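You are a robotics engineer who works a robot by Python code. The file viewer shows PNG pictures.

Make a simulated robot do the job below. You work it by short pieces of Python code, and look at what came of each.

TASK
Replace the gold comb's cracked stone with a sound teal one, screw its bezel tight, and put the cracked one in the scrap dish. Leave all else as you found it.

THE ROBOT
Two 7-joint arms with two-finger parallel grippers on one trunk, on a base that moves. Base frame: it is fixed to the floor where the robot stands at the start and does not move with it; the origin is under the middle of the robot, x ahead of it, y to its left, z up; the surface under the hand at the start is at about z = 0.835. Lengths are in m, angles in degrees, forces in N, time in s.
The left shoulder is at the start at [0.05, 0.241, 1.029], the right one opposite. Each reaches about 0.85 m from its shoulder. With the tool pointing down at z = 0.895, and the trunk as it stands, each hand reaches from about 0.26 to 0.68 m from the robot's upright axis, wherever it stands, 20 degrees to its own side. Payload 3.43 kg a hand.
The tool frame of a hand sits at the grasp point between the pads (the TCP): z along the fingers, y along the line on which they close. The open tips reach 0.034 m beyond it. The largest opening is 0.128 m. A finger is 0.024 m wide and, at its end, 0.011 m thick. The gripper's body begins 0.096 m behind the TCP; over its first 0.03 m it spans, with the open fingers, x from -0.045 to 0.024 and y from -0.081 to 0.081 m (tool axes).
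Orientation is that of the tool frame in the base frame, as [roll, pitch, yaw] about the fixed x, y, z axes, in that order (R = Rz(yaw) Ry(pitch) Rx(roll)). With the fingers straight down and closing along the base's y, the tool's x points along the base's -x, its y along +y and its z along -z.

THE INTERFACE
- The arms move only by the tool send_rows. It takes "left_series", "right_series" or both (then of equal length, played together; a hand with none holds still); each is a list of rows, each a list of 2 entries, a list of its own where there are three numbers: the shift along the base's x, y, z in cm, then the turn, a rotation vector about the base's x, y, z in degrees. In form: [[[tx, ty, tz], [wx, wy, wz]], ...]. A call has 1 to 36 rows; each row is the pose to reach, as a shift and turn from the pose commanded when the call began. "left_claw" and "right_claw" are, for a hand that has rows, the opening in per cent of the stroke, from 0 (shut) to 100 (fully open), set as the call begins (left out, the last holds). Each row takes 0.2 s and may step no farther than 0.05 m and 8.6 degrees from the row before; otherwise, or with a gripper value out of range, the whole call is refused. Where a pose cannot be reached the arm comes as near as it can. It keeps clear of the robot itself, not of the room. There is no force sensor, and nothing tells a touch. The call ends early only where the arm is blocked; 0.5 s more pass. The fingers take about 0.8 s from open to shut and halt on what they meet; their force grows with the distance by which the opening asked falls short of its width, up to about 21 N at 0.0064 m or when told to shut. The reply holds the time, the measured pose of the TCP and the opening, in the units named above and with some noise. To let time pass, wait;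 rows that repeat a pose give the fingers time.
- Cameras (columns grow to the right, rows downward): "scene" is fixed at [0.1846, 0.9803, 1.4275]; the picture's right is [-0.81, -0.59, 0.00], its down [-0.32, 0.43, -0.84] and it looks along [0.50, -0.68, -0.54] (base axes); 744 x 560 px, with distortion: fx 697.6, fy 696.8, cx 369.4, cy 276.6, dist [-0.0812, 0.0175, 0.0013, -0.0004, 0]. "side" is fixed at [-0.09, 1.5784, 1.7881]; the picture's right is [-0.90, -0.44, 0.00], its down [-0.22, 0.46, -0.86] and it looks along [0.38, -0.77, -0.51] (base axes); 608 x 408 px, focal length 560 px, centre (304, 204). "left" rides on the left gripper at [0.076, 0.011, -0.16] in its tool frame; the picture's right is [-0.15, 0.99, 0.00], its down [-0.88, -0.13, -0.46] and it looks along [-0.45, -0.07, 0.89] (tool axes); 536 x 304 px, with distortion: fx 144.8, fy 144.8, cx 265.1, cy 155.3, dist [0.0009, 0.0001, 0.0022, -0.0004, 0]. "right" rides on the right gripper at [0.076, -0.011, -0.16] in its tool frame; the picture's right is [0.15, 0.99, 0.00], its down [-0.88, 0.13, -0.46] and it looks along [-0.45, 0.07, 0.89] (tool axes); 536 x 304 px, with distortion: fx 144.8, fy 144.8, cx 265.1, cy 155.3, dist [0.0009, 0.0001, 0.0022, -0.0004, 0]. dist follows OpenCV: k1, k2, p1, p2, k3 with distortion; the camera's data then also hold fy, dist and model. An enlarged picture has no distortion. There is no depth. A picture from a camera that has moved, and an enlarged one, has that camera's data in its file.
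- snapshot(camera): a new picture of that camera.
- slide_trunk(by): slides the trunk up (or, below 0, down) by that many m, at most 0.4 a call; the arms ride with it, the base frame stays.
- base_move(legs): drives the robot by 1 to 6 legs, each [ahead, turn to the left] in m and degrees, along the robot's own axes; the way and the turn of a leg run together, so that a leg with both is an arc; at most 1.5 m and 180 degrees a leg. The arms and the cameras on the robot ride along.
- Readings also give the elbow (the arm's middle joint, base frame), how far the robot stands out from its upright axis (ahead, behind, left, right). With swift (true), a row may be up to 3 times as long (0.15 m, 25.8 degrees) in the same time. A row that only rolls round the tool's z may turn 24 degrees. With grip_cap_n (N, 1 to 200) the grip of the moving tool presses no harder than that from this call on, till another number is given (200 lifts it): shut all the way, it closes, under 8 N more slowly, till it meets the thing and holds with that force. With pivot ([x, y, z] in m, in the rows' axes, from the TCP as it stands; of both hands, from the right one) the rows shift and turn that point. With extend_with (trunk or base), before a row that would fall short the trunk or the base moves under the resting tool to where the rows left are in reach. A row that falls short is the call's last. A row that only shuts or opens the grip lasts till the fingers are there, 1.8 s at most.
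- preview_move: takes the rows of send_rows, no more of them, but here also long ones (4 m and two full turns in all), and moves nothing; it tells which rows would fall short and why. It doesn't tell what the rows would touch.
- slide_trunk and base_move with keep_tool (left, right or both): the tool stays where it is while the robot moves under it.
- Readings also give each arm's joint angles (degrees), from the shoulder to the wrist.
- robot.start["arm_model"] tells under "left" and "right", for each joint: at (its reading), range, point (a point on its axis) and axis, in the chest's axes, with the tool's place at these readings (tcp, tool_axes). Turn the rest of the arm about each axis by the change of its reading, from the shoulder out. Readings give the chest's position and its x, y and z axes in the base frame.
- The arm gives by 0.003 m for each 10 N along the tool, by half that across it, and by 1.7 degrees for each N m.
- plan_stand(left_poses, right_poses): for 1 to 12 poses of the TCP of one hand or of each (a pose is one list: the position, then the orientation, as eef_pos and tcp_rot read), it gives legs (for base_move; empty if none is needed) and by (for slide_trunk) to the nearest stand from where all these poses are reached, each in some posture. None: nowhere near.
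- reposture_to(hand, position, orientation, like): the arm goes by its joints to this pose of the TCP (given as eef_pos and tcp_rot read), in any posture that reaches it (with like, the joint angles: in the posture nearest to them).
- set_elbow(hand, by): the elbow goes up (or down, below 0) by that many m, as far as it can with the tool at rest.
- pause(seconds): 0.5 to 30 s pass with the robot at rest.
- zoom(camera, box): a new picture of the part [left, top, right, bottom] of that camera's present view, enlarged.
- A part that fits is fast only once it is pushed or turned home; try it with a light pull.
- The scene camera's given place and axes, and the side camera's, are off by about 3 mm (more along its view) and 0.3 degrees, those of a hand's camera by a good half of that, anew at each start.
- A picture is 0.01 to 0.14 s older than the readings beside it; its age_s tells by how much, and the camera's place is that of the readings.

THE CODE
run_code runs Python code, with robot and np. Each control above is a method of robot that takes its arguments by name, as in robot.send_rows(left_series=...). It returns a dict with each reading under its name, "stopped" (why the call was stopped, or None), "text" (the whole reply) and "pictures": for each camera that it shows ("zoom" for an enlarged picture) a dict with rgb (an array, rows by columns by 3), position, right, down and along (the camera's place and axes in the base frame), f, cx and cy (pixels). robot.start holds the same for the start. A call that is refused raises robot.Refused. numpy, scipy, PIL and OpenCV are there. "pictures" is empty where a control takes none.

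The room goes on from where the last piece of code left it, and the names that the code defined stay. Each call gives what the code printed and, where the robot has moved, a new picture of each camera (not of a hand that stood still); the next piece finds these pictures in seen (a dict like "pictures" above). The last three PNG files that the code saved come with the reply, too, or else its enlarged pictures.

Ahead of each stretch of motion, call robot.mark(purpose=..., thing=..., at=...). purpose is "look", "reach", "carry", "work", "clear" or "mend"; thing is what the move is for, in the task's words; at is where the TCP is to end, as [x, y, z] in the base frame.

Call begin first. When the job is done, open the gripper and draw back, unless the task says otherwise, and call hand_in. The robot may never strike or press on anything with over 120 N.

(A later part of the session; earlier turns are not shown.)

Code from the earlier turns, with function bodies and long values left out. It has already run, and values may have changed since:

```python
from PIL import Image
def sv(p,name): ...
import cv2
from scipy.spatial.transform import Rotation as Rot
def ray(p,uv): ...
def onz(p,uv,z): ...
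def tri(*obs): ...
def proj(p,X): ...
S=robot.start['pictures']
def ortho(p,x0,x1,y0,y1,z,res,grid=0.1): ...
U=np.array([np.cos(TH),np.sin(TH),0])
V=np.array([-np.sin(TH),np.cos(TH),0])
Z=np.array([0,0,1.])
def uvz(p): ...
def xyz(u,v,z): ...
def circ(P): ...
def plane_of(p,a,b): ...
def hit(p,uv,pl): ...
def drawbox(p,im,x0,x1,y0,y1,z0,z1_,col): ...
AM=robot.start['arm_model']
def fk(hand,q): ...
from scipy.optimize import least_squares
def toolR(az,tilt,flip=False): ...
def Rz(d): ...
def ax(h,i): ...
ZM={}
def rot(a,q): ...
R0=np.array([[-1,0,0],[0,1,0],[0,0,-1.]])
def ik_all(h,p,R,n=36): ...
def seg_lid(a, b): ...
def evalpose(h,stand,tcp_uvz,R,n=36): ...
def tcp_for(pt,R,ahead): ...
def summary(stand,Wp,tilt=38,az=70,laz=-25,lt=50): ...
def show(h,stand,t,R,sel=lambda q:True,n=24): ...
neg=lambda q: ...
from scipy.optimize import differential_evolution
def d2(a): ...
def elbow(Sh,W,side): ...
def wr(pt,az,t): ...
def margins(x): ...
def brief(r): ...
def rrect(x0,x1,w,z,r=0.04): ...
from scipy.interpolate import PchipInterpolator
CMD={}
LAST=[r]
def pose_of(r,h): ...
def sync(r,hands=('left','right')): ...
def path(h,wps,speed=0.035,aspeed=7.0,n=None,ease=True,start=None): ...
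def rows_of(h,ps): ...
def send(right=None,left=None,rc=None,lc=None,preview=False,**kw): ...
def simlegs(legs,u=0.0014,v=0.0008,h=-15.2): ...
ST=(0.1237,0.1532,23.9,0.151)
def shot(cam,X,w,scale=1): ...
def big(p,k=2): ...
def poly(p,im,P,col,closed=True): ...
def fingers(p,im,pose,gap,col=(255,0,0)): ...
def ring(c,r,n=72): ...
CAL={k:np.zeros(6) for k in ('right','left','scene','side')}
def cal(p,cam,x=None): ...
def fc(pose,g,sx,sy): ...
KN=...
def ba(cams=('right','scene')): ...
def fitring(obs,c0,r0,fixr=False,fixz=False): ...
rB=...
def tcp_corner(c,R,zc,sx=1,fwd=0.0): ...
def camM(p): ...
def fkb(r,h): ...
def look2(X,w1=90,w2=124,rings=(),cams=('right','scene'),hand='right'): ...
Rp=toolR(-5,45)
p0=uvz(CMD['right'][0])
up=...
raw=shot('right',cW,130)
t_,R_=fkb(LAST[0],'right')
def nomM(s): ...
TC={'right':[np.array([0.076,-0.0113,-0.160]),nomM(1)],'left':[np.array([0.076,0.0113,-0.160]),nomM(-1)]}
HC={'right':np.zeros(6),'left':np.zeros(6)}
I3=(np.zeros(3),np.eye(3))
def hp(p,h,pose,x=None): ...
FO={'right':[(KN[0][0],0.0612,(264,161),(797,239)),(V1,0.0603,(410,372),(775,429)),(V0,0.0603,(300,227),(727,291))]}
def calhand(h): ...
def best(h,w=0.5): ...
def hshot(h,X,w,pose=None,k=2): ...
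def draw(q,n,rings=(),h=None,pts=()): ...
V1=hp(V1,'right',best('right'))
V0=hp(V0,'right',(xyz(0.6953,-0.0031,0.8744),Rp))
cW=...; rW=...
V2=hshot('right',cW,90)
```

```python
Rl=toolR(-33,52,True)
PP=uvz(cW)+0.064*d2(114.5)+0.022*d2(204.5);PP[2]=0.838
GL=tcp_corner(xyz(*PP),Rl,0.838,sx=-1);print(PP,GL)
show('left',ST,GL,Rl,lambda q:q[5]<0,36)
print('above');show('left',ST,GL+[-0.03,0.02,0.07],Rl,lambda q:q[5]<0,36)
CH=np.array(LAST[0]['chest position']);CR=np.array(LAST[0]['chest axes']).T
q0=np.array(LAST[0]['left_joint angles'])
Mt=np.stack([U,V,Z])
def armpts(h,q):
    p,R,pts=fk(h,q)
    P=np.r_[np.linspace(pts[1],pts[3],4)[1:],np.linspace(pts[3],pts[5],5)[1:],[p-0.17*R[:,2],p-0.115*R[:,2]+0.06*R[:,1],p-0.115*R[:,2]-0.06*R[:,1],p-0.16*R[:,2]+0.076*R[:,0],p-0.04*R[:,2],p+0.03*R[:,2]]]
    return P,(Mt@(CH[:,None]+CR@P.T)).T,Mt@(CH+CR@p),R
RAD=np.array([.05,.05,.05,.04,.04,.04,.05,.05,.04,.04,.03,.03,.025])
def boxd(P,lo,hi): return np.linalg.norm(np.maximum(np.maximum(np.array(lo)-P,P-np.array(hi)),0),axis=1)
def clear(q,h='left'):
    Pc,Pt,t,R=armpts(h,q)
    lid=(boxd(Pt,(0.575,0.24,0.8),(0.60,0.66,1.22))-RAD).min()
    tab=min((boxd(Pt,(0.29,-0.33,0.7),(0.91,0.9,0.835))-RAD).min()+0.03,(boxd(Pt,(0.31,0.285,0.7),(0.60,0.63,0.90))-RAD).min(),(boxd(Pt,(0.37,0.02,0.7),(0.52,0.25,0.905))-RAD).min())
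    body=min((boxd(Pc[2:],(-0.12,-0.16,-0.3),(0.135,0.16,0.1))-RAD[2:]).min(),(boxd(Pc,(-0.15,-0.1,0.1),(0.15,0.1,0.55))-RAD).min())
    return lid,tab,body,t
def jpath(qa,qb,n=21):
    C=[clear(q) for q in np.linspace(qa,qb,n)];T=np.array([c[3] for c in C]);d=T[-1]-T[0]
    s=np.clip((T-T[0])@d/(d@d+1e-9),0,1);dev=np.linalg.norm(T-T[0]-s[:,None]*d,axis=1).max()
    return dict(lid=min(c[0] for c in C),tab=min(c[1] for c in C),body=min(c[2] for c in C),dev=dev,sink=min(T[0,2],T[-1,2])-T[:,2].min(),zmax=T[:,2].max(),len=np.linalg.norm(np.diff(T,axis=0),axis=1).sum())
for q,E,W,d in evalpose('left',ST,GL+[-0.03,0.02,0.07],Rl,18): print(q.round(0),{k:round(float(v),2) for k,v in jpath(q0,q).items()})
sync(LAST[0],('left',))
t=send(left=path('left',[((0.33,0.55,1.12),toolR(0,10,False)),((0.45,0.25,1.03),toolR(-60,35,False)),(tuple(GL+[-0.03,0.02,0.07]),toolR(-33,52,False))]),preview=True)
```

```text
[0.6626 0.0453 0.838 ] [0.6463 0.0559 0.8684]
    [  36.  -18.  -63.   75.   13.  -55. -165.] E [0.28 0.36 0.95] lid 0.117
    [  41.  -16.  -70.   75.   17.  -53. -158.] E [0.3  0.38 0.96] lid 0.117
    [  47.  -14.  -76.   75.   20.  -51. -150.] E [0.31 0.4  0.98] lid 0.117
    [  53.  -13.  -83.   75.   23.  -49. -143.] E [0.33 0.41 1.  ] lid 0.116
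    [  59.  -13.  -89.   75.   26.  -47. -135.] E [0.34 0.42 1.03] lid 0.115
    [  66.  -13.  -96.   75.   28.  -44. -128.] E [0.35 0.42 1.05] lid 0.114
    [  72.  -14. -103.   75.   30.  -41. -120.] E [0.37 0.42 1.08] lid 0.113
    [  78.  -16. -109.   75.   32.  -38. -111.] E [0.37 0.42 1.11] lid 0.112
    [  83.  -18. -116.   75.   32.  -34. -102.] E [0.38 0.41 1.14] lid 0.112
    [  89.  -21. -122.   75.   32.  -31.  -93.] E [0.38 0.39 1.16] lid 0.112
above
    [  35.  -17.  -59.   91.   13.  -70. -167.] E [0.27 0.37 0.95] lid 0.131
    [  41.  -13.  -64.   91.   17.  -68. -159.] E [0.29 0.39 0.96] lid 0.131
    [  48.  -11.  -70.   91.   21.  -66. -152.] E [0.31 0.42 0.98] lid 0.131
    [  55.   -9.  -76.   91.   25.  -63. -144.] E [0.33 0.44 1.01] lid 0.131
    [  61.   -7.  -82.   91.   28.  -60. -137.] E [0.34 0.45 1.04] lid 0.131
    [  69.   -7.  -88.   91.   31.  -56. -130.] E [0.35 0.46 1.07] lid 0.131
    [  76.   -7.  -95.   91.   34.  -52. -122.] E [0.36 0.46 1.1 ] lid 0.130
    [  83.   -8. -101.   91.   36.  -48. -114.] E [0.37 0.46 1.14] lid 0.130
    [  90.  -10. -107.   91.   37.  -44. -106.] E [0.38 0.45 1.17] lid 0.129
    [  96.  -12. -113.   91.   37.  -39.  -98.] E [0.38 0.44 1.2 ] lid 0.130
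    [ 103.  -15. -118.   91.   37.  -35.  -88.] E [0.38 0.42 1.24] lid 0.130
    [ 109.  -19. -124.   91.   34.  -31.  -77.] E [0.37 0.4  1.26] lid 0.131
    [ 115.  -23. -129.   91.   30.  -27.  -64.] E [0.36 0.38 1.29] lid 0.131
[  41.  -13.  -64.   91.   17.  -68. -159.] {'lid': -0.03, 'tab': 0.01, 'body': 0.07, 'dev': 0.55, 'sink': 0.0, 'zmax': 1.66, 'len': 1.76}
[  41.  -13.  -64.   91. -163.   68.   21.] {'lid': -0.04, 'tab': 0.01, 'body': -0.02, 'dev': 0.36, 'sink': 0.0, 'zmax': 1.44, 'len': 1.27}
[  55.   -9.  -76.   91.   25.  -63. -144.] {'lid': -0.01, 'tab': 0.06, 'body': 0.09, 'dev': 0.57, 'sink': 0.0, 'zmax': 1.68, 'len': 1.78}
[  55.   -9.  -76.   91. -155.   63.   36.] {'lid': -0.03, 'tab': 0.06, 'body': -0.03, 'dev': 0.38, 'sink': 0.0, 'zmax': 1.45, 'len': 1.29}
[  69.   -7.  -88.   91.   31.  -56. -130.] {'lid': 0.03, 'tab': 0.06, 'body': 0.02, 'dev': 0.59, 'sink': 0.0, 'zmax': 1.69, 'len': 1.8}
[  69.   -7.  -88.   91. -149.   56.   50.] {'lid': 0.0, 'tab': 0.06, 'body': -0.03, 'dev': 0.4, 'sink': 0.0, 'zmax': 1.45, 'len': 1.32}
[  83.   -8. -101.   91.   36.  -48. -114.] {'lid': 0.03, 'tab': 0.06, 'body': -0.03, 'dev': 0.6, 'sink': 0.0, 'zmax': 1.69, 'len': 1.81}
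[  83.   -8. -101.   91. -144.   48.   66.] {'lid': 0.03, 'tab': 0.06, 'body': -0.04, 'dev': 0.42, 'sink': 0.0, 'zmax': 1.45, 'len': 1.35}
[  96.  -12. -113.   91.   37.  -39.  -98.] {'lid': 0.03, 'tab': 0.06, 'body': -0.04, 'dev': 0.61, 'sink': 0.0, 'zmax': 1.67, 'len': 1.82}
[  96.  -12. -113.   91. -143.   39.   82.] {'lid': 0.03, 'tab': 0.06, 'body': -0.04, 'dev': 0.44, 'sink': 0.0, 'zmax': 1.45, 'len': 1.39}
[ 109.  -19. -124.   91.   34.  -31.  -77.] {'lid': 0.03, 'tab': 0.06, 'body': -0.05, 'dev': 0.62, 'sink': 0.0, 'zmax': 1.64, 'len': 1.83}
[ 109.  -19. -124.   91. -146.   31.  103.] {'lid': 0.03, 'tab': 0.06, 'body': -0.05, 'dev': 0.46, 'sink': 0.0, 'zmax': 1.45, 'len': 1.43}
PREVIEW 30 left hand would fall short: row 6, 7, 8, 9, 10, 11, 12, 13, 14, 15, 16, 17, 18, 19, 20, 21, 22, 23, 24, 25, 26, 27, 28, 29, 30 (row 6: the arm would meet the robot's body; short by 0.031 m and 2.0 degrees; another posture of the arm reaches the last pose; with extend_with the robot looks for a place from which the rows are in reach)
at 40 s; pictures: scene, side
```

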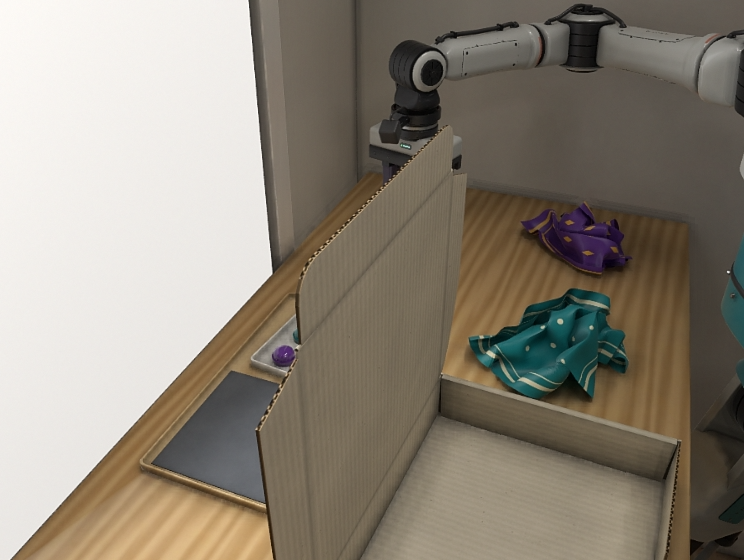

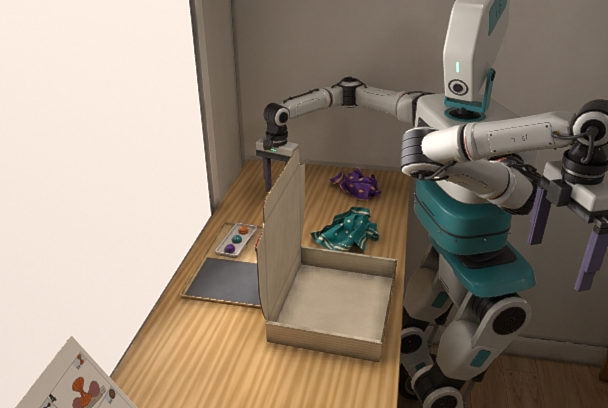

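```python
import time
def fkv(h,Q):
    P,A=ZM[h];n=len(Q);R=np.tile(np.eye(3),(n,1,1));t=np.zeros((n,3));pts=[]
    for i in range(7):
        pts.append(R@P[i]+t);Ri=Rot.from_rotvec(np.radians(Q[:,i:i+1])*A[i]).as_matrix()
        t=np.einsum('nij,nj->ni',R,P[i]-Ri@P[i])+t;R=R@Ri
    Rt=R@R0;return pts[5]+0.236*Rt[:,:,2],Rt,pts
def clearv(Q,h='left'):
    p,R,pts=fkv(h,Q);z=R[:,:,2];y=R[:,:,1];x=R[:,:,0]
    P=np.stack([pts[1]+(pts[3]-pts[1])*s for s in (1/3,2/3,1)]+[pts[3]+(pts[5]-pts[3])*s for s in (.25,.5,.75,1)]+[p-.17*z,p-.115*z+.06*y,p-.115*z-.06*y,p-.16*z+.076*x,p-.04*z,p+.03*z],1)
    Pt=(P@CR.T+CH)@Mt.T
    bd=lambda P,lo,hi:np.linalg.norm(np.maximum(np.maximum(np.array(lo)-P,P-np.array(hi)),0),axis=2)-RAD
    lid=bd(Pt,(0.575,0.24,0.8),(0.60,0.66,1.22)).min(1)
    tab=np.minimum.reduce([bd(Pt,(0.29,-0.33,0.7),(0.91,0.9,0.835)).min(1),bd(Pt,(0.31,0.285,0.7),(0.60,0.63,0.90)).min(1),bd(Pt,(0.37,0.02,0.7),(0.52,0.25,0.905)).min(1),bd(Pt,(0.25,0.9,0.5),(0.95,1.6,1.3)).min(1)])
    body=np.minimum(bd(P,(-0.12,-0.16,-0.3),(0.135,0.16,0.1))[:,2:].min(1),bd(P,(-0.15,-0.1,0.1),(0.15,0.1,0.55)).min(1))
    return lid,tab,body,(p@CR.T+CH)@Mt.T
def seginfo(qa,qb,n=16):
    lid,tab,body,T=clearv(np.linspace(qa,qb,n));d=T[-1]-T[0];s=np.clip((T-T[0])@d/(d@d+1e-9),0,1)
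    return dict(lid=lid.min(),tab=tab.min(),body=body.min(),dev=np.linalg.norm(T-T[0]-s[:,None]*d,axis=1).max(),sink=min(T[0,2],T[-1,2])-T[:,2].min(),len=np.linalg.norm(np.diff(T,axis=0),axis=1).sum(),zmax=T[:,2].max(),end=T[-1])
rg=np.array(AM['left']['range'])
def cost(x,ret=False):
    qs=[q0,x[:7],x[7:]];I=[seginfo(qs[i],qs[i+1]) for i in range(2)];c=0
    for i,m in enumerate(I):
        c+=m['len']+np.abs(qs[i+1]-qs[i]).max()/300+30*(max(0,0.07-m['lid'])+max(0,0.05-m['tab'])+max(0,0.06-m['body'])+max(0,m['dev']-0.17)+max(0,m['sink']-0.035))
    c+=1.5*np.linalg.norm(I[1]['end']-(GL+[-0.02,0.015,0.06]))+np.abs(x[7:]-qT).sum()/400
    return I if ret else c
from scipy.optimize import minimize
sols=[]
for qT in (np.array([76,-7,-95,91,34,-52,-122.]),np.array([76,-7,-95,91,-146,52,58.])):
    for seed in range(3):
        rs=np.random.default_rng(seed);x0=np.r_[(q0+qT)/2+rs.normal(0,15,7),qT]
        bnds=[(a+6,b-6) for a,b in rg]*2;x0=np.clip(x0,[b[0] for b in bnds],[b[1] for b in bnds])
        s=minimize(cost,x0,method='Powell',bounds=bnds,options=dict(maxfev=3500,xtol=0.3,ftol=1e-3))
        sols.append((s.fun,s.x,qT));print(round(s.fun,2),s.x.round(0))
        for m in cost(s.x,True):print('    ',{k:np.round(v,2).tolist() for k,v in m.items()})
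```

```text
3.51 [  74.   -9.  -12.  111.   26.   40.  -28.   51.  102.   14.  132.  106.
  -49. -122.]
     {'lid': 0.16, 'tab': 0.16, 'body': 0.06, 'dev': 0.14, 'sink': 0.0, 'len': 0.59, 'zmax': 1.59, 'end': [0.22, 0.43, 1.59]}
     {'lid': 0.16, 'tab': 0.14, 'body': 0.06, 'dev': 0.11, 'sink': 0.0, 'len': 0.33, 'zmax': 1.61, 'end': [0.34, 0.52, 1.42]}
3.12 [100. -12. -18.  80.  55.  60.  39.  75. -17. -50.  91.  34. -52.  25.]
     {'lid': 0.16, 'tab': 0.25, 'body': 0.07, 'dev': 0.15, 'sink': 0.0, 'len': 0.68, 'zmax': 1.7, 'end': [0.26, 0.44, 1.7]}
     {'lid': 0.07, 'tab': 0.16, 'body': 0.06, 'dev': 0.15, 'sink': 0.0, 'len': 0.76, 'zmax': 1.72, 'end': [0.64, 0.05, 1.31]}
2.55 [ 67.  -5.  -3. 126.  50. 108.  -3.  74.  31. -56. 105.  31. 108. -55.]
     {'lid': 0.17, 'tab': 0.13, 'body': 0.09, 'dev': 0.03, 'sink': 0.0, 'len': 0.14, 'zmax': 1.27, 'end': [0.13, 0.59, 1.27]}
     {'lid': 0.07, 'tab': 0.13, 'body': 0.07, 'dev': 0.06, 'sink': 0.0, 'len': 0.25, 'zmax': 1.36, 'end': [0.24, 0.42, 1.34]}
2.55 [ 63.   1.  14. 102. -25.  93.  39.  58.  37. -40. 122. -70.  27.  58.]
     {'lid': 0.17, 'tab': 0.11, 'body': 0.09, 'dev': 0.1, 'sink': 0.0, 'len': 0.43, 'zmax': 1.4, 'end': [0.25, 0.44, 1.4]}
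     {'lid': 0.07, 'tab': 0.1, 'body': 0.06, 'dev': 0.08, 'sink': 0.0, 'len': 0.36, 'zmax': 1.42, 'end': [0.5, 0.28, 1.29]}
2.44 [ 73.  -7.   6.  86.   8.  95.  39.  64.  34. -35. 105. -19.  63.  58.]
     {'lid': 0.12, 'tab': 0.16, 'body': 0.12, 'dev': 0.07, 'sink': 0.0, 'len': 0.38, 'zmax': 1.44, 'end': [0.24, 0.52, 1.44]}
     {'lid': 0.07, 'tab': 0.14, 'body': 0.06, 'dev': 0.07, 'sink': 0.0, 'len': 0.32, 'zmax': 1.46, 'end': [0.4, 0.31, 1.34]}
2.85 [ 83. -14. -11.  63. -21. 100.  39.  63.  63. -14. 137. -74.  52.  58.]
     {'lid': 0.08, 'tab': 0.21, 'body': 0.06, 'dev': 0.14, 'sink': 0.0, 'len': 0.65, 'zmax': 1.5, 'end': [0.38, 0.31, 1.47]}
     {'lid': 0.08, 'tab': 0.17, 'body': 0.09, 'dev': 0.02, 'sink': 0.0, 'len': 0.19, 'zmax': 1.47, 'end': [0.4, 0.38, 1.31]}
at 40 s; pictures: none, as the robot has not moved
```

```python
def segs_batch(QA,QB,n=12):
    m=len(QA);s=np.linspace(0,1,n)[None,:,None];Q=(QA[:,None]*(1-s)+QB[:,None]*s).reshape(-1,7)
    lid,tab,body,T=clearv(Q);T=T.reshape(m,n,3);d=T[:,-1]-T[:,0];W_=T-T[:,:1]
    s=np.clip(np.einsum('mnk,mk->mn',W_,d)/((d*d).sum(1)[:,None]+1e-9),0,1)
    dev=np.linalg.norm(W_-s[:,:,None]*d[:,None],axis=2).max(1);sink=np.minimum(T[:,0,2],T[:,-1,2])-T[:,:,2].min(1)
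    f=lambda a:a.reshape(m,n).min(1);P_=lambda a:np.maximum(a,0)
    c=np.linalg.norm(np.diff(T,axis=1),axis=2).sum(1)+np.abs(QB-QA).max(1)/300+np.abs(QB-QA).sum(1)/1500+30*(P_(0.065-f(lid))+P_(0.05-f(tab))+P_(0.06-f(body))+P_(dev-0.17)+P_(sink-0.035))
    return c,T[:,-1]
def run(nv,endb,seed,it=500):
    bn=[(a+6,b-6) for a,b in rg]*nv+endb
    def f(X):
        X=X.T;qs=[np.tile(q0,(len(X),1))]+[X[:,7*i:7*i+7] for i in range(nv+1)];c=0
        for i in range(nv+1):
            ci,e=segs_batch(qs[i],qs[i+1]);c=c+ci
        return c+1.3*np.linalg.norm(e-(GL+[-0.02,0.015,0.06]),axis=1)+5*np.maximum(e[:,1]-0.2,0)
    s=differential_evolution(f,bn,vectorized=True,updating='deferred',seed=seed,maxiter=it,popsize=7,polish=False,tol=1e-3,mutation=(0.4,0.8),recombination=0.9)
    qs=[q0]+[s.x[7*i:7*i+7] for i in range(nv+1)];print('cost',round(s.fun,2))
    for i in range(nv+1):print('  ',qs[i+1].round(0),{k:np.round(v,2).tolist() for k,v in seginfo(qs[i],qs[i+1],30).items()})
    return s.fun,qs
E1=[(55,105),(-15,15),(-115,-65),(80,125),(0,60),(-80,-25),(-150,-70)]
E2=[(55,105),(-15,15),(-115,-65),(80,125),(-156,-115),(25,80),(25,110)]
tt=time.time();sols=[run(1,E,sd,300) for E in (E1,E2) for sd in (0,1)];print(time.time()-tt)
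```

```text
cost 2.28
   [ 53.   8. -14. 122.  32.  74.  -4.] {'lid': 0.17, 'tab': 0.06, 'body': 0.08, 'dev': 0.09, 'sink': 0.0, 'len': 0.37, 'zmax': 1.41, 'end': [0.17, 0.49, 1.41]}
   [ 55.  15. -67. 123.  31. -25. -83.] {'lid': 0.06, 'tab': 0.06, 'body': 0.06, 'dev': 0.17, 'sink': 0.0, 'len': 0.69, 'zmax': 1.47, 'end': [0.5, 0.1, 1.16]}
cost 2.27
   [ 52.   9. -15. 119.  25.  69. -18.] {'lid': 0.15, 'tab': 0.06, 'body': 0.1, 'dev': 0.11, 'sink': 0.0, 'len': 0.43, 'zmax': 1.43, 'end': [0.2, 0.46, 1.42]}
   [ 55.  15. -73. 122.  18. -25. -80.] {'lid': 0.06, 'tab': 0.06, 'body': 0.06, 'dev': 0.15, 'sink': 0.0, 'len': 0.67, 'zmax': 1.46, 'end': [0.51, 0.09, 1.13]}
cost 2.03
   [ 47.  11.  12. 106. -20. 109.  45.] {'lid': 0.16, 'tab': 0.05, 'body': 0.06, 'dev': 0.09, 'sink': 0.0, 'len': 0.38, 'zmax': 1.31, 'end': [0.25, 0.45, 1.27]}
   [  90.  -13.  -84.   96. -115.   80.   46.] {'lid': 0.07, 'tab': 0.05, 'body': 0.06, 'dev': 0.11, 'sink': 0.0, 'len': 0.6, 'zmax': 1.28, 'end': [0.53, 0.08, 1.01]}
cost 1.95
   [ 44.  12.  17. 109. -22. 109.  46.] {'lid': 0.18, 'tab': 0.05, 'body': 0.06, 'dev': 0.09, 'sink': 0.0, 'len': 0.37, 'zmax': 1.3, 'end': [0.24, 0.45, 1.26]}
   [  69.   12.  -65.  121. -115.   80.   45.] {'lid': 0.07, 'tab': 0.05, 'body': 0.06, 'dev': 0.07, 'sink': 0.0, 'len': 0.47, 'zmax': 1.26, 'end': [0.48, 0.17, 1.04]}
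18.07795739173889
at 40 s; pictures: none, as the robot has not moved
```

```python
_cv=clearv
def clearv(Q,h='left'):
    lid,tab,body,T=_cv(Q,h);p,R,pts=fkv(h,Q);tip=p+0.034*R[:,:,2];cam=p-.16*R[:,:,2]+.076*R[:,:,0]
    d=np.minimum.reduce([np.linalg.norm(x-(pts[1]+(pts[3]-pts[1])*s),axis=1) for x in (tip,cam,p-0.08*R[:,:,2]) for s in (0,.3,.6)])-0.11
    return lid,tab,np.minimum(body,d),T
E2=[(60,100),(-15,15),(-110,-65),(85,125),(-156,-120),(35,80),(35,90)]
sols=[run(1,E2,sd,400) for sd in (0,1,2)]
qs=min(sols,key=lambda s:s[0])[1]
def pose_q(h,q):
    p,R,_=fk(h,q);return CH+CR@p,CR@R
for q in qs[1:]:
    p,R=pose_q('left',q);print(uvz(p),'z',uvz(R[:,2]),'x',uvz(R[:,0]))
print(np.degrees(Rot.from_matrix(R@Rl.T).magnitude()))
```

```text
cost 1.98
   [ 52.  13.   7. 102. -18. 109.  45.] {'lid': 0.14, 'tab': 0.07, 'body': 0.06, 'dev': 0.09, 'sink': 0.0, 'len': 0.4, 'zmax': 1.33, 'end': [0.26, 0.44, 1.29]}
   [  70.   12.  -66.  123. -120.   80.   45.] {'lid': 0.06, 'tab': 0.07, 'body': 0.06, 'dev': 0.07, 'sink': 0.0, 'len': 0.46, 'zmax': 1.29, 'end': [0.49, 0.17, 1.05]}
cost 1.98
   [ 48.  11.   6. 102. -18. 109.  46.] {'lid': 0.12, 'tab': 0.05, 'body': 0.06, 'dev': 0.09, 'sink': 0.0, 'len': 0.4, 'zmax': 1.32, 'end': [0.26, 0.44, 1.28]}
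   [  71.   12.  -65.  124. -120.   80.   46.] {'lid': 0.07, 'tab': 0.05, 'body': 0.06, 'dev': 0.06, 'sink': 0.0, 'len': 0.44, 'zmax': 1.28, 'end': [0.49, 0.17, 1.05]}
cost 2.04
   [ 50.   9.   5. 101. -22. 109.  52.] {'lid': 0.12, 'tab': 0.05, 'body': 0.06, 'dev': 0.1, 'sink': 0.0, 'len': 0.43, 'zmax': 1.33, 'end': [0.28, 0.43, 1.28]}
   [  89.   -7.  -83.  107. -120.   80.   52.] {'lid': 0.07, 'tab': 0.05, 'body': 0.06, 'dev': 0.09, 'sink': 0.0, 'len': 0.53, 'zmax': 1.28, 'end': [0.51, 0.1, 1.02]}
[0.2634 0.4422 1.2767] z [-0.5916 -0.7947  0.1359] x [ 0.7175 -0.442   0.5383]
[0.4855 0.1704 1.0521] z [ 0.4798 -0.5088 -0.7148] x [ 0.6511 -0.3395  0.6788]
13.562820390967113
at 40 s; pictures: none, as the robot has not moved
```

```python
from scipy.interpolate import CubicSpline
hov=GL+[-0.012,0.008,0.04]
cands=[x for x in evalpose('left',ST,hov,Rl,72) if x[0][5]>0]
qh=min(cands,key=lambda x:abs(x[0][2]+92))[0];print(qh.round(0))
QK=np.array([q0,[51,12,7,102,-18,109,46],[71,11,-65,123,-119,80,46],qh])
sK=np.r_[0,np.cumsum([np.abs(QK[i+1]-QK[i]).max() for i in range(3)])]
fq=PchipInterpolator(sK,QK);Qd=fq(np.linspace(0,sK[-1],400))
lid,tab,body,T=clearv(Qd);print(lid.min(),tab.min(),body.min())
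PS=[pose_q('left',q) for q in Qd]
def resample(PS,dl=0.045,da=8.0,n=None):
    c=np.r_[0,np.cumsum([max(np.linalg.norm(PS[i+1][0]-PS[i][0])/dl,np.degrees(Rot.from_matrix(PS[i+1][1]@PS[i][1].T).magnitude())/da) for i in range(len(PS)-1)])]
    n=n or int(np.ceil(c[-1]+2));w=np.ones(n);w[0]=w[-1]=0.35;w[1]=w[-2]=0.75;s=np.cumsum(w)/w.sum()*c[-1]
    return [PS[min(int(round(np.interp(x,c,np.arange(len(PS))))),len(PS)-1)] for x in s]
lp_=resample(PS);lp_[-1]=(xyz(*hov),Rl);print(len(lp_))
t=send(left=lp_[:36],preview=True)
```

```text
[  68.  -10.  -92.   83. -150.   50.   51.]
0.00947606464990846 0.030166938321261404 0.06349415312546401
36
PREVIEW 36 every row is in reach
at 40 s; pictures: scene, side
```

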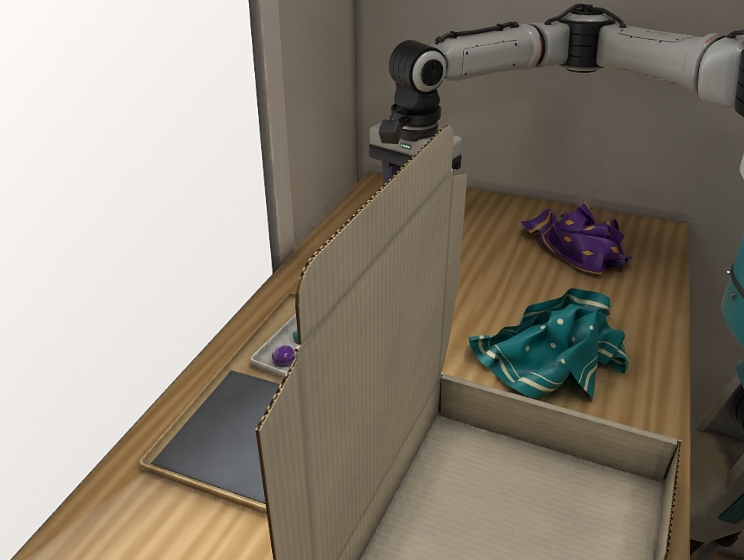

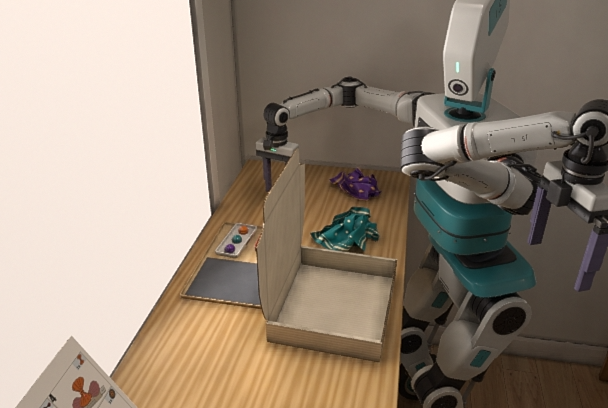

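```python
for i in range(0,400,25):
    Pc,Pt,t_,R_=armpts('left',Qd[i]);d=boxd(Pt,(0.575,0.24,0.8),(0.60,0.66,1.22))-RAD
    print(i,Qd[i].round(0),t_.round(3),'lid %.3f part %d'%(d.min(),d.argmin()),'wrist',Pt[6].round(2),'tab %.3f body %.3f'%(tab[i],body[i]))
```

```text
0 [116.   8.  49. 108.  51. 112.  46.] [0.043 0.67  1.216] lid 0.254 part 2 wrist [0.04 0.67 1.45] tab 0.252 body 0.119
25 [ 98.   9.  41. 106.  38. 112.  46.] [0.031 0.63  1.237] lid 0.208 part 2 wrist [0.13 0.69 1.44] tab 0.229 body 0.108
50 [ 81.  10.  34. 104.  24. 112.  46.] [0.055 0.591 1.272] lid 0.206 part 2 wrist [0.22 0.7  1.4 ] tab 0.181 body 0.082
75 [ 66.  11.  26. 103.  11. 111.  46.] [0.11  0.553 1.298] lid 0.223 part 2 wrist [0.29 0.69 1.35] tab 0.125 body 0.066
100 [ 56.  12.  17. 102.  -2. 110.  46.] [0.18  0.509 1.302] lid 0.190 part 6 wrist [0.35 0.68 1.3 ] tab 0.080 body 0.065
125 [ 51.  12.   9. 102. -15. 109.  46.] [0.245 0.458 1.29 ] lid 0.145 part 6 wrist [0.39 0.65 1.27] tab 0.063 body 0.071
150 [ 52.  12.   0. 103. -28. 108.  46.] [0.296 0.399 1.273] lid 0.120 part 6 wrist [0.41 0.6  1.27] tab 0.064 body 0.070
175 [ 54.  12.  -9. 105. -42. 106.  46.] [0.336 0.339 1.244] lid 0.104 part 10 wrist [0.43 0.55 1.28] tab 0.070 body 0.083
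200 [ 57.  12. -18. 108. -56. 103.  46.] [0.368 0.286 1.209] lid 0.088 part 10 wrist [0.43 0.5  1.29] tab 0.081 body 0.102
225 [ 61.  12. -28. 112. -69.  99.  46.] [0.396 0.245 1.171] lid 0.081 part 10 wrist [0.42 0.44 1.3 ] tab 0.096 body 0.115
250 [ 65.  12. -37. 116. -83.  95.  46.] [0.422 0.216 1.137] lid 0.081 part 10 wrist [0.41 0.39 1.3 ] tab 0.113 body 0.100
275 [ 68.  11. -47. 120. -96.  90.  46.] [0.446 0.195 1.108] lid 0.082 part 10 wrist [0.39 0.35 1.28] tab 0.127 body 0.098
300 [  70.   11.  -57.  122. -108.   85.   46.] [0.468 0.178 1.082] lid 0.076 part 9 wrist [0.38 0.31 1.26] tab 0.130 body 0.090
325 [  71.   11.  -66.  123. -120.   80.   46.] [0.487 0.164 1.052] lid 0.067 part 9 wrist [0.38 0.28 1.22] tab 0.101 body 0.086
350 [  71.    7.  -75.  116. -131.   72.   47.] [0.526 0.135 1.016] lid 0.036 part 9 wrist [0.4  0.25 1.18] tab 0.068 body 0.103
375 [  69.   -1.  -84.  100. -141.   61.   49.] [0.583 0.095 0.965] lid 0.010 part 9 wrist [0.44 0.2  1.12] tab 0.064 body 0.130
at 40 s; pictures: none, as the robot has not moved
```

```python
Rl=toolR(-26,52,True);GL=tcp_corner(xyz(*PP),Rl,0.838,sx=-1);hov=GL+[-0.008,0.003,0.03]
def qfor(h,t_,R,q3=-92,sign=1):
    c=[x for x in evalpose(h,ST,t_,R,72) if x[0][5]*sign>0];return min(c,key=lambda x:abs(x[0][2]-q3))[0]
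print('press',qfor('left',GL,Rl).round(0));qh=qfor('left',hov,Rl)
qm=qfor('left',(0.535,0.085,1.0),toolR(-36,48,True),-82);print(qm.round(0),qh.round(0))
QK=np.array([q0,[51,12,7,102,-18,109,46],[66,9,-55,121,-104,84,46],qm,qh])
sK=np.r_[0,np.cumsum([np.abs(QK[i+1]-QK[i]).max() for i in range(4)])]
Qd=PchipInterpolator(sK,QK)(np.linspace(0,sK[-1],600))
lid,tab,body,T=clearv(Qd);print(lid.min(),tab.min(),body.min(),lid[::40].round(3))
PS=[pose_q('left',q) for q in Qd]
dp=xyz(*hov)-PS[-1][0];PS=[(p+dp*(i/599)**3,R) for i,(p,R) in enumerate(PS)]
lp_=resample(PS,0.047,8.2);lp_[-1]=(xyz(*hov),Rl);print(len(lp_),dp)
t=send(left=lp_,preview=True) if len(lp_)<=36 else ''
if 'every row is in reach' in t and lid.min()>0.03:
    robot.mark(purpose='reach',thing='gold comb',at=xyz(*GL).tolist())
    r=send(left=lp_,lc=5)
```

```text
press [  61.  -15.  -93.   75. -160.   52.   57.]
[  71.   -4.  -81.  110. -141.   74.   50.] [  65.  -14.  -92.   80. -157.   56.   58.]
0.05171046767439056 0.020160941081816118 0.06373649756620088 [0.254 0.206 0.21  0.227 0.164 0.127 0.109 0.089 0.082 0.081 0.081 0.072
 0.055 0.056 0.054]
35 [ 0.0015  0.0027 -0.0003]
PREVIEW 35 every row is in reach
t 47.6 stopped None
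  left tcp [0.6368 0.0561 0.8986] [-179.8, -52.1, -10.7] gap 0.0058 E [0.339 0.41  1.029] [59.2, -14.0, -86.8, 80.1, -160.0, 57.9, 51.8]
  right tcp [ 0.7114 -0.0032  0.92  ] [180.0, 0.2, 90.7] gap 0.0603 E [ 0.516 -0.233  1.159] [81.6, 63.6, -83.0, 93.0, 86.2, -89.7, 157.9]
  base [0.1237 0.1532] 23.9 chest [0.0768, 0.1779, 1.1802] out [0.542, 0.28, 0.303, 0.572]
  err left [-0.3 -0.8  0.2] mm [ 0.07 -0.14 -0.04] deg
at 48 s; pictures: scene, left, side
```

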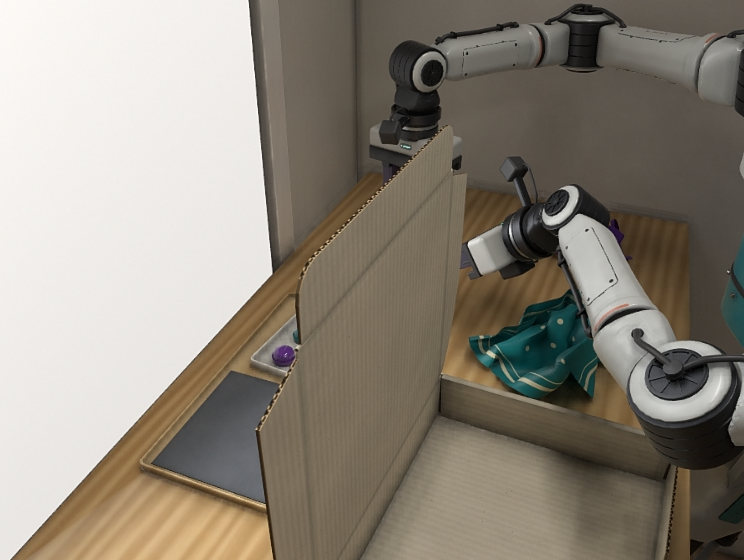

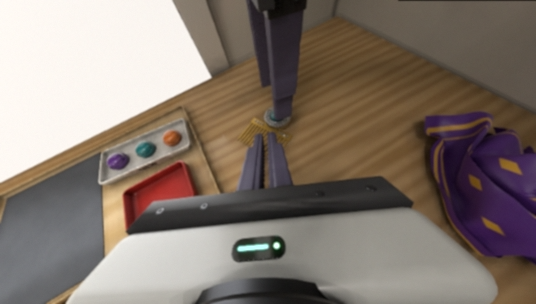

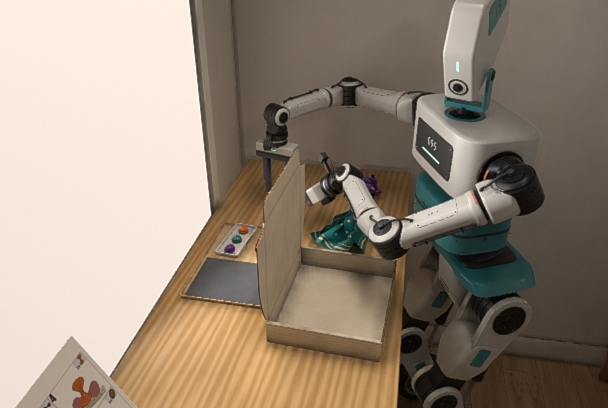

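```python
L1=hshot('left',xyz(0.685,0.025,0.855),90);draw(L1,'a.png',[(cW,rW)],'left',pts=[xyz(*PP)])
Rr=hshot('right',xyz(0.675,0.035,0.855),150);Rr['other']=1;draw(Rr,'b.png',[(cW,rW)],'left',pts=[xyz(*PP)])
L2=hshot('left',xyz(0.785,0.222,0.848),70);draw(L2,'c.png')
```

```text
at 48 s; pictures: a.png, b.png, c.png
```

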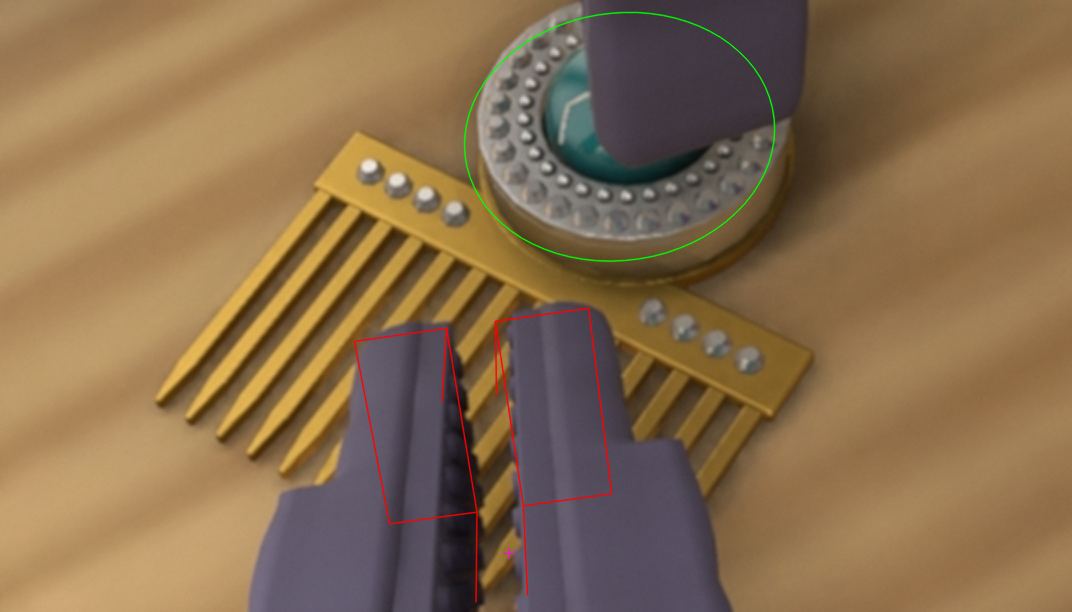

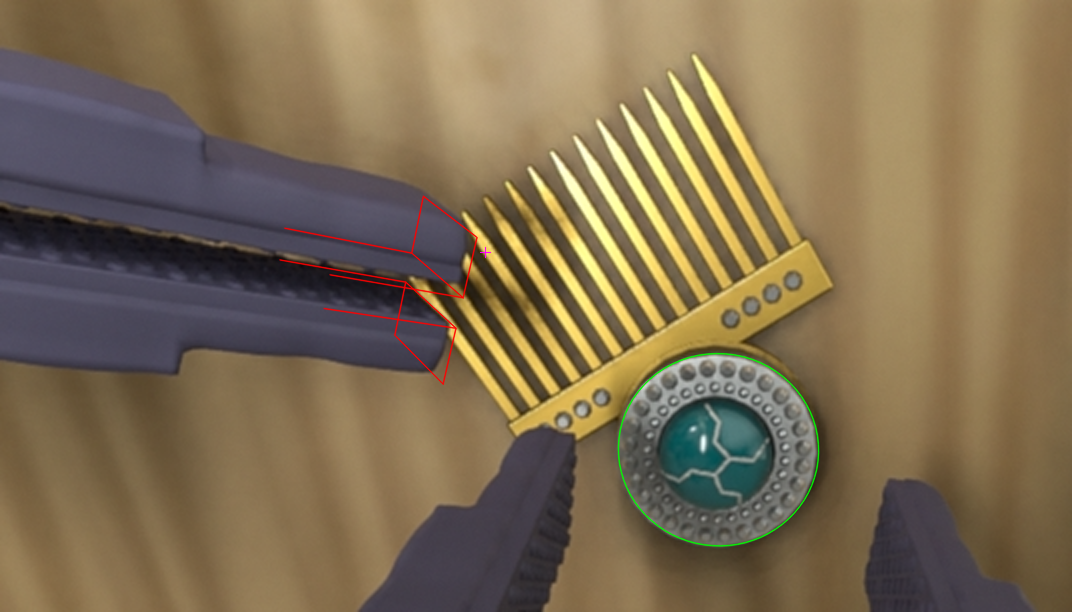

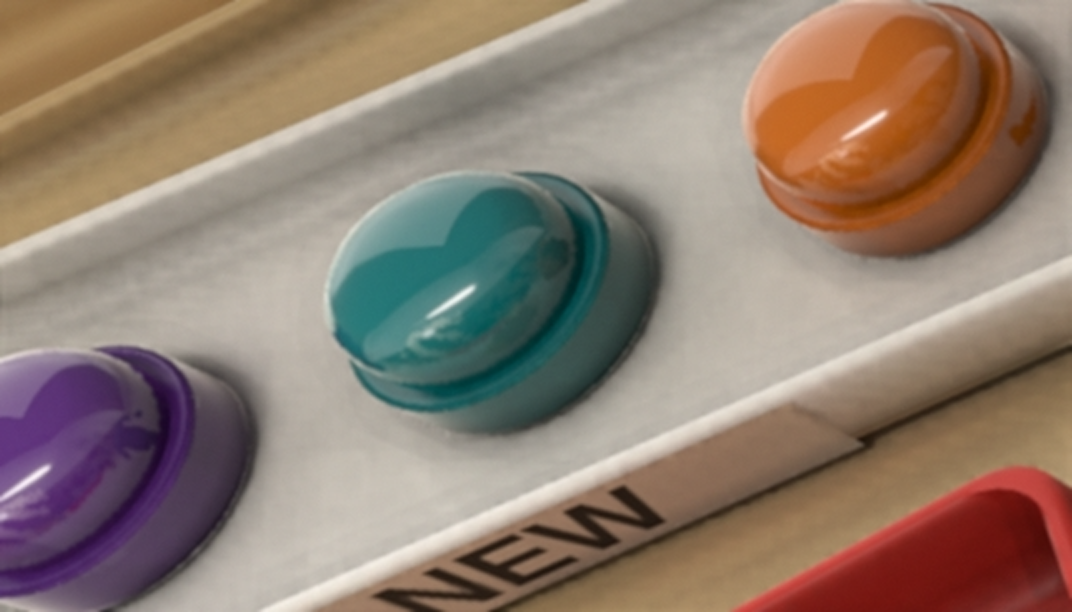

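```python
GLp=GL+0.002*d2(-65)+0.003*d2(24.5);GLp[2]=GL[2]-0.003
lp_=path('left',[(tuple(GLp+[0,0,0.008]),Rl,0.01),(tuple(GLp),Rl,0.0025)])
Rv=toolR(-105,0);cb=uvz(cW)
GR=np.array([cb[0],cb[1],0.8435+0.034])
rp_=path('right',[(tuple(GR+[0,0,0.012]),Rv,0.012),(tuple(GR),Rv,0.005)])
t=send(left=lp_,right=rp_,preview=True)
if 'every row is in reach' in t:
    robot.mark(purpose='reach',thing='bezel',at=xyz(*GR).tolist())
    r=send(left=lp_,right=rp_,rc=44)
    L1=hshot('left',xyz(0.70,0.008,0.848),80,pose=best('left',1.0));draw(L1,'a.png',[(cW,rW)],'left')
    Rr=hshot('right',cW+0.005*xyz(*d2(100)),110);draw(Rr,'b.png',[(cW,rW)],'right')
```

```text
PREVIEW 8 left hand would fall short: row 6, 7, 8 (row 6: the arm would meet the robot's body; short by 0.005 m and 0.0 degrees; the last pose is in reach with the trunk moved by -0.05 m; with extend_with the robot looks for a place from which the rows are in reach)
at 48 s; pictures: scene, side
```

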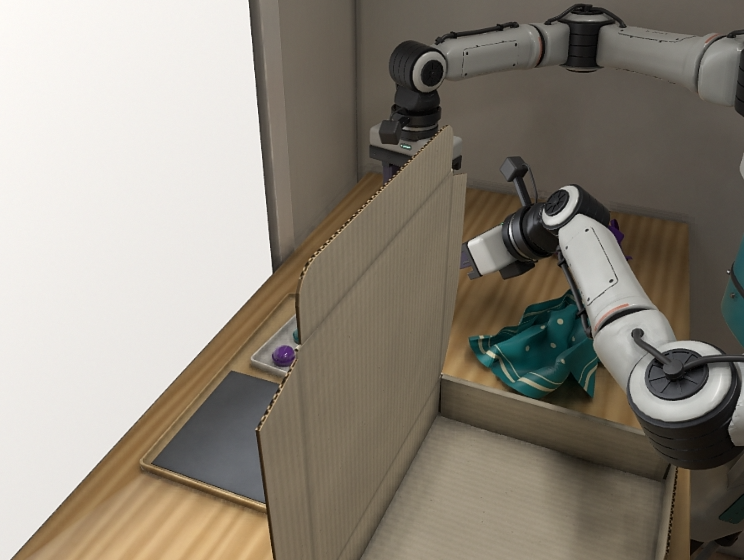

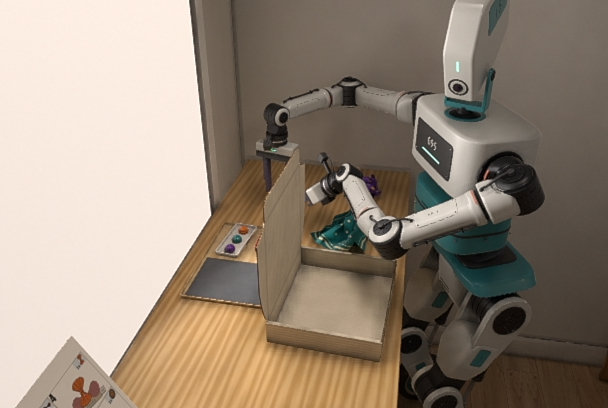

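```python
PPp=PP+0.002*d2(-65)+0.003*d2(24.5)
def lpath(az,tl,depth=0.003):
    R=toolR(az,tl,True);G=tcp_corner(xyz(*PPp),R,0.838-depth,sx=-1)
    return path('left',[(tuple(G+[0,0,0.005+depth]),R,0.01),(tuple(G),R,0.0025)]),G,R
for az,tl in ((-26,52),(-30,52),(-33,52),(-30,48),(-30,56),(-26,57)):
    lp_,G,R=lpath(az,tl,0.005);print(az,tl,qfor('left',G,R).round(0));send(left=lp_,preview=True);send(left=lp_,right=rp_,preview=True)
```

```text
-26 52 [  60.  -16.  -93.   73. -160.   51.   57.]
PREVIEW 9 left hand would fall short: row 6, 7, 8, 9 (row 6: the arm would meet the robot's body; short by 0.005 m and 0.0 degrees; the last pose is in reach with the trunk moved by -0.1 m; with extend_with the robot looks for a place from which the rows are in reach)
PREVIEW 9 left hand would fall short: row 6, 7, 8, 9 (row 6: the arm would meet the robot's body; short by 0.005 m and 0.0 degrees; the last pose is in reach with the trunk moved by -0.1 m; with extend_with the robot looks for a place from which the rows are in reach)
-30 52 [  61.  -14.  -93.   73. -156.   47.   52.]
PREVIEW 9 every row is in reach
PREVIEW 9 every row is in reach
-33 52 [  62.  -13.  -93.   73. -153.   44.   48.]
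PREVIEW 9 every row is in reach
PREVIEW 9 every row is in reach
-30 48 [  63.  -16.  -91.   71. -150.   50.   47.]
PREVIEW 9 left hand would fall short: row 6, 7, 8, 9 (row 6: the arm would meet the robot's body; short by 0.006 m and 0.0 degrees; the last pose is in reach with the trunk moved by -0.05 m; with extend_with the robot looks for a place from which the rows are in reach)
PREVIEW 9 left hand would fall short: row 6, 7, 8, 9 (row 6: the arm would meet the robot's body; short by 0.006 m and 0.0 degrees; the last pose is in reach with the trunk moved by -0.05 m; with extend_with the robot looks for a place from which the rows are in reach)
-30 56 [  60.  -12.  -94.   75. -163.   45.   57.]
PREVIEW 9 every row is in reach
PREVIEW 9 every row is in reach
-26 57 [  73.  -17. -111.   75. -164.   45.   83.]
PREVIEW 9 every row is in reach
PREVIEW 9 every row is in reach
at 48 s; pictures: scene, side
```

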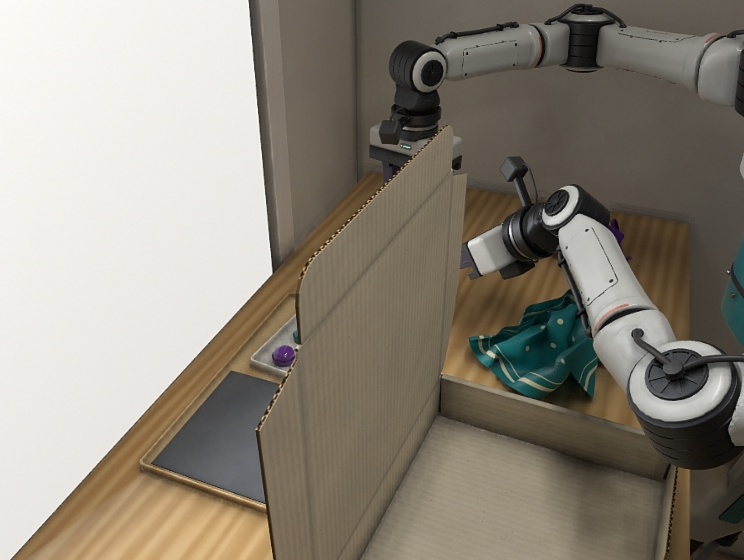

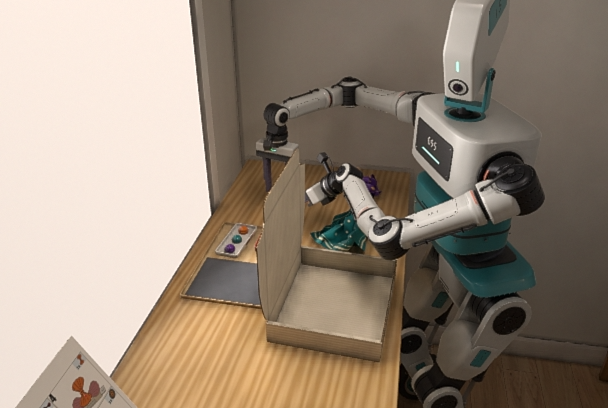

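```python
lp_,GLp,Rl=lpath(-32,53,0.003)
t=send(left=lp_,right=rp_,preview=True)
if 'every row is in reach' in t:
    robot.mark(purpose='reach',thing='bezel',at=xyz(*GR).tolist())
    r=send(left=lp_,right=rp_,rc=44)
    L1=hshot('left',xyz(0.70,0.008,0.848),80,pose=best('left',1.0));draw(L1,'a.png',[(cW,rW)],'left')
    Rr=hshot('right',cW+0.012*xyz(*d2(110)),120);draw(Rr,'b.png',[(cW,rW)],'right')
```

```text
PREVIEW 9 every row is in reach
t 49.7 stopped None
  left tcp [0.6512 0.0551 0.8674] [-179.8, -53.3, -16.9] gap 0.0057 E [0.339 0.415 1.024] [58.2, -12.9, -88.7, 73.8, -156.7, 45.8, 45.0]
  right tcp [ 0.709  -0.0039  0.8785] [180.0, 0.1, 90.7] gap 0.0563 E [ 0.514 -0.231  1.145] [76.8, 63.2, -84.1, 92.6, 83.7, -84.3, 158.0]
  base [0.1237 0.1532] 23.9 chest [0.0766, 0.1778, 1.1802] out [0.539, 0.28, 0.302, 0.571]
  err right [-0.1 -0.1  1. ] mm [-0.1   0.03  0.2 ] deg
  err left [ 1.9 -0.2  2.4] mm [-0.06 -0.32 -0.24] deg
at 50 s; pictures: scene, right, left, side, a.png, b.png
```

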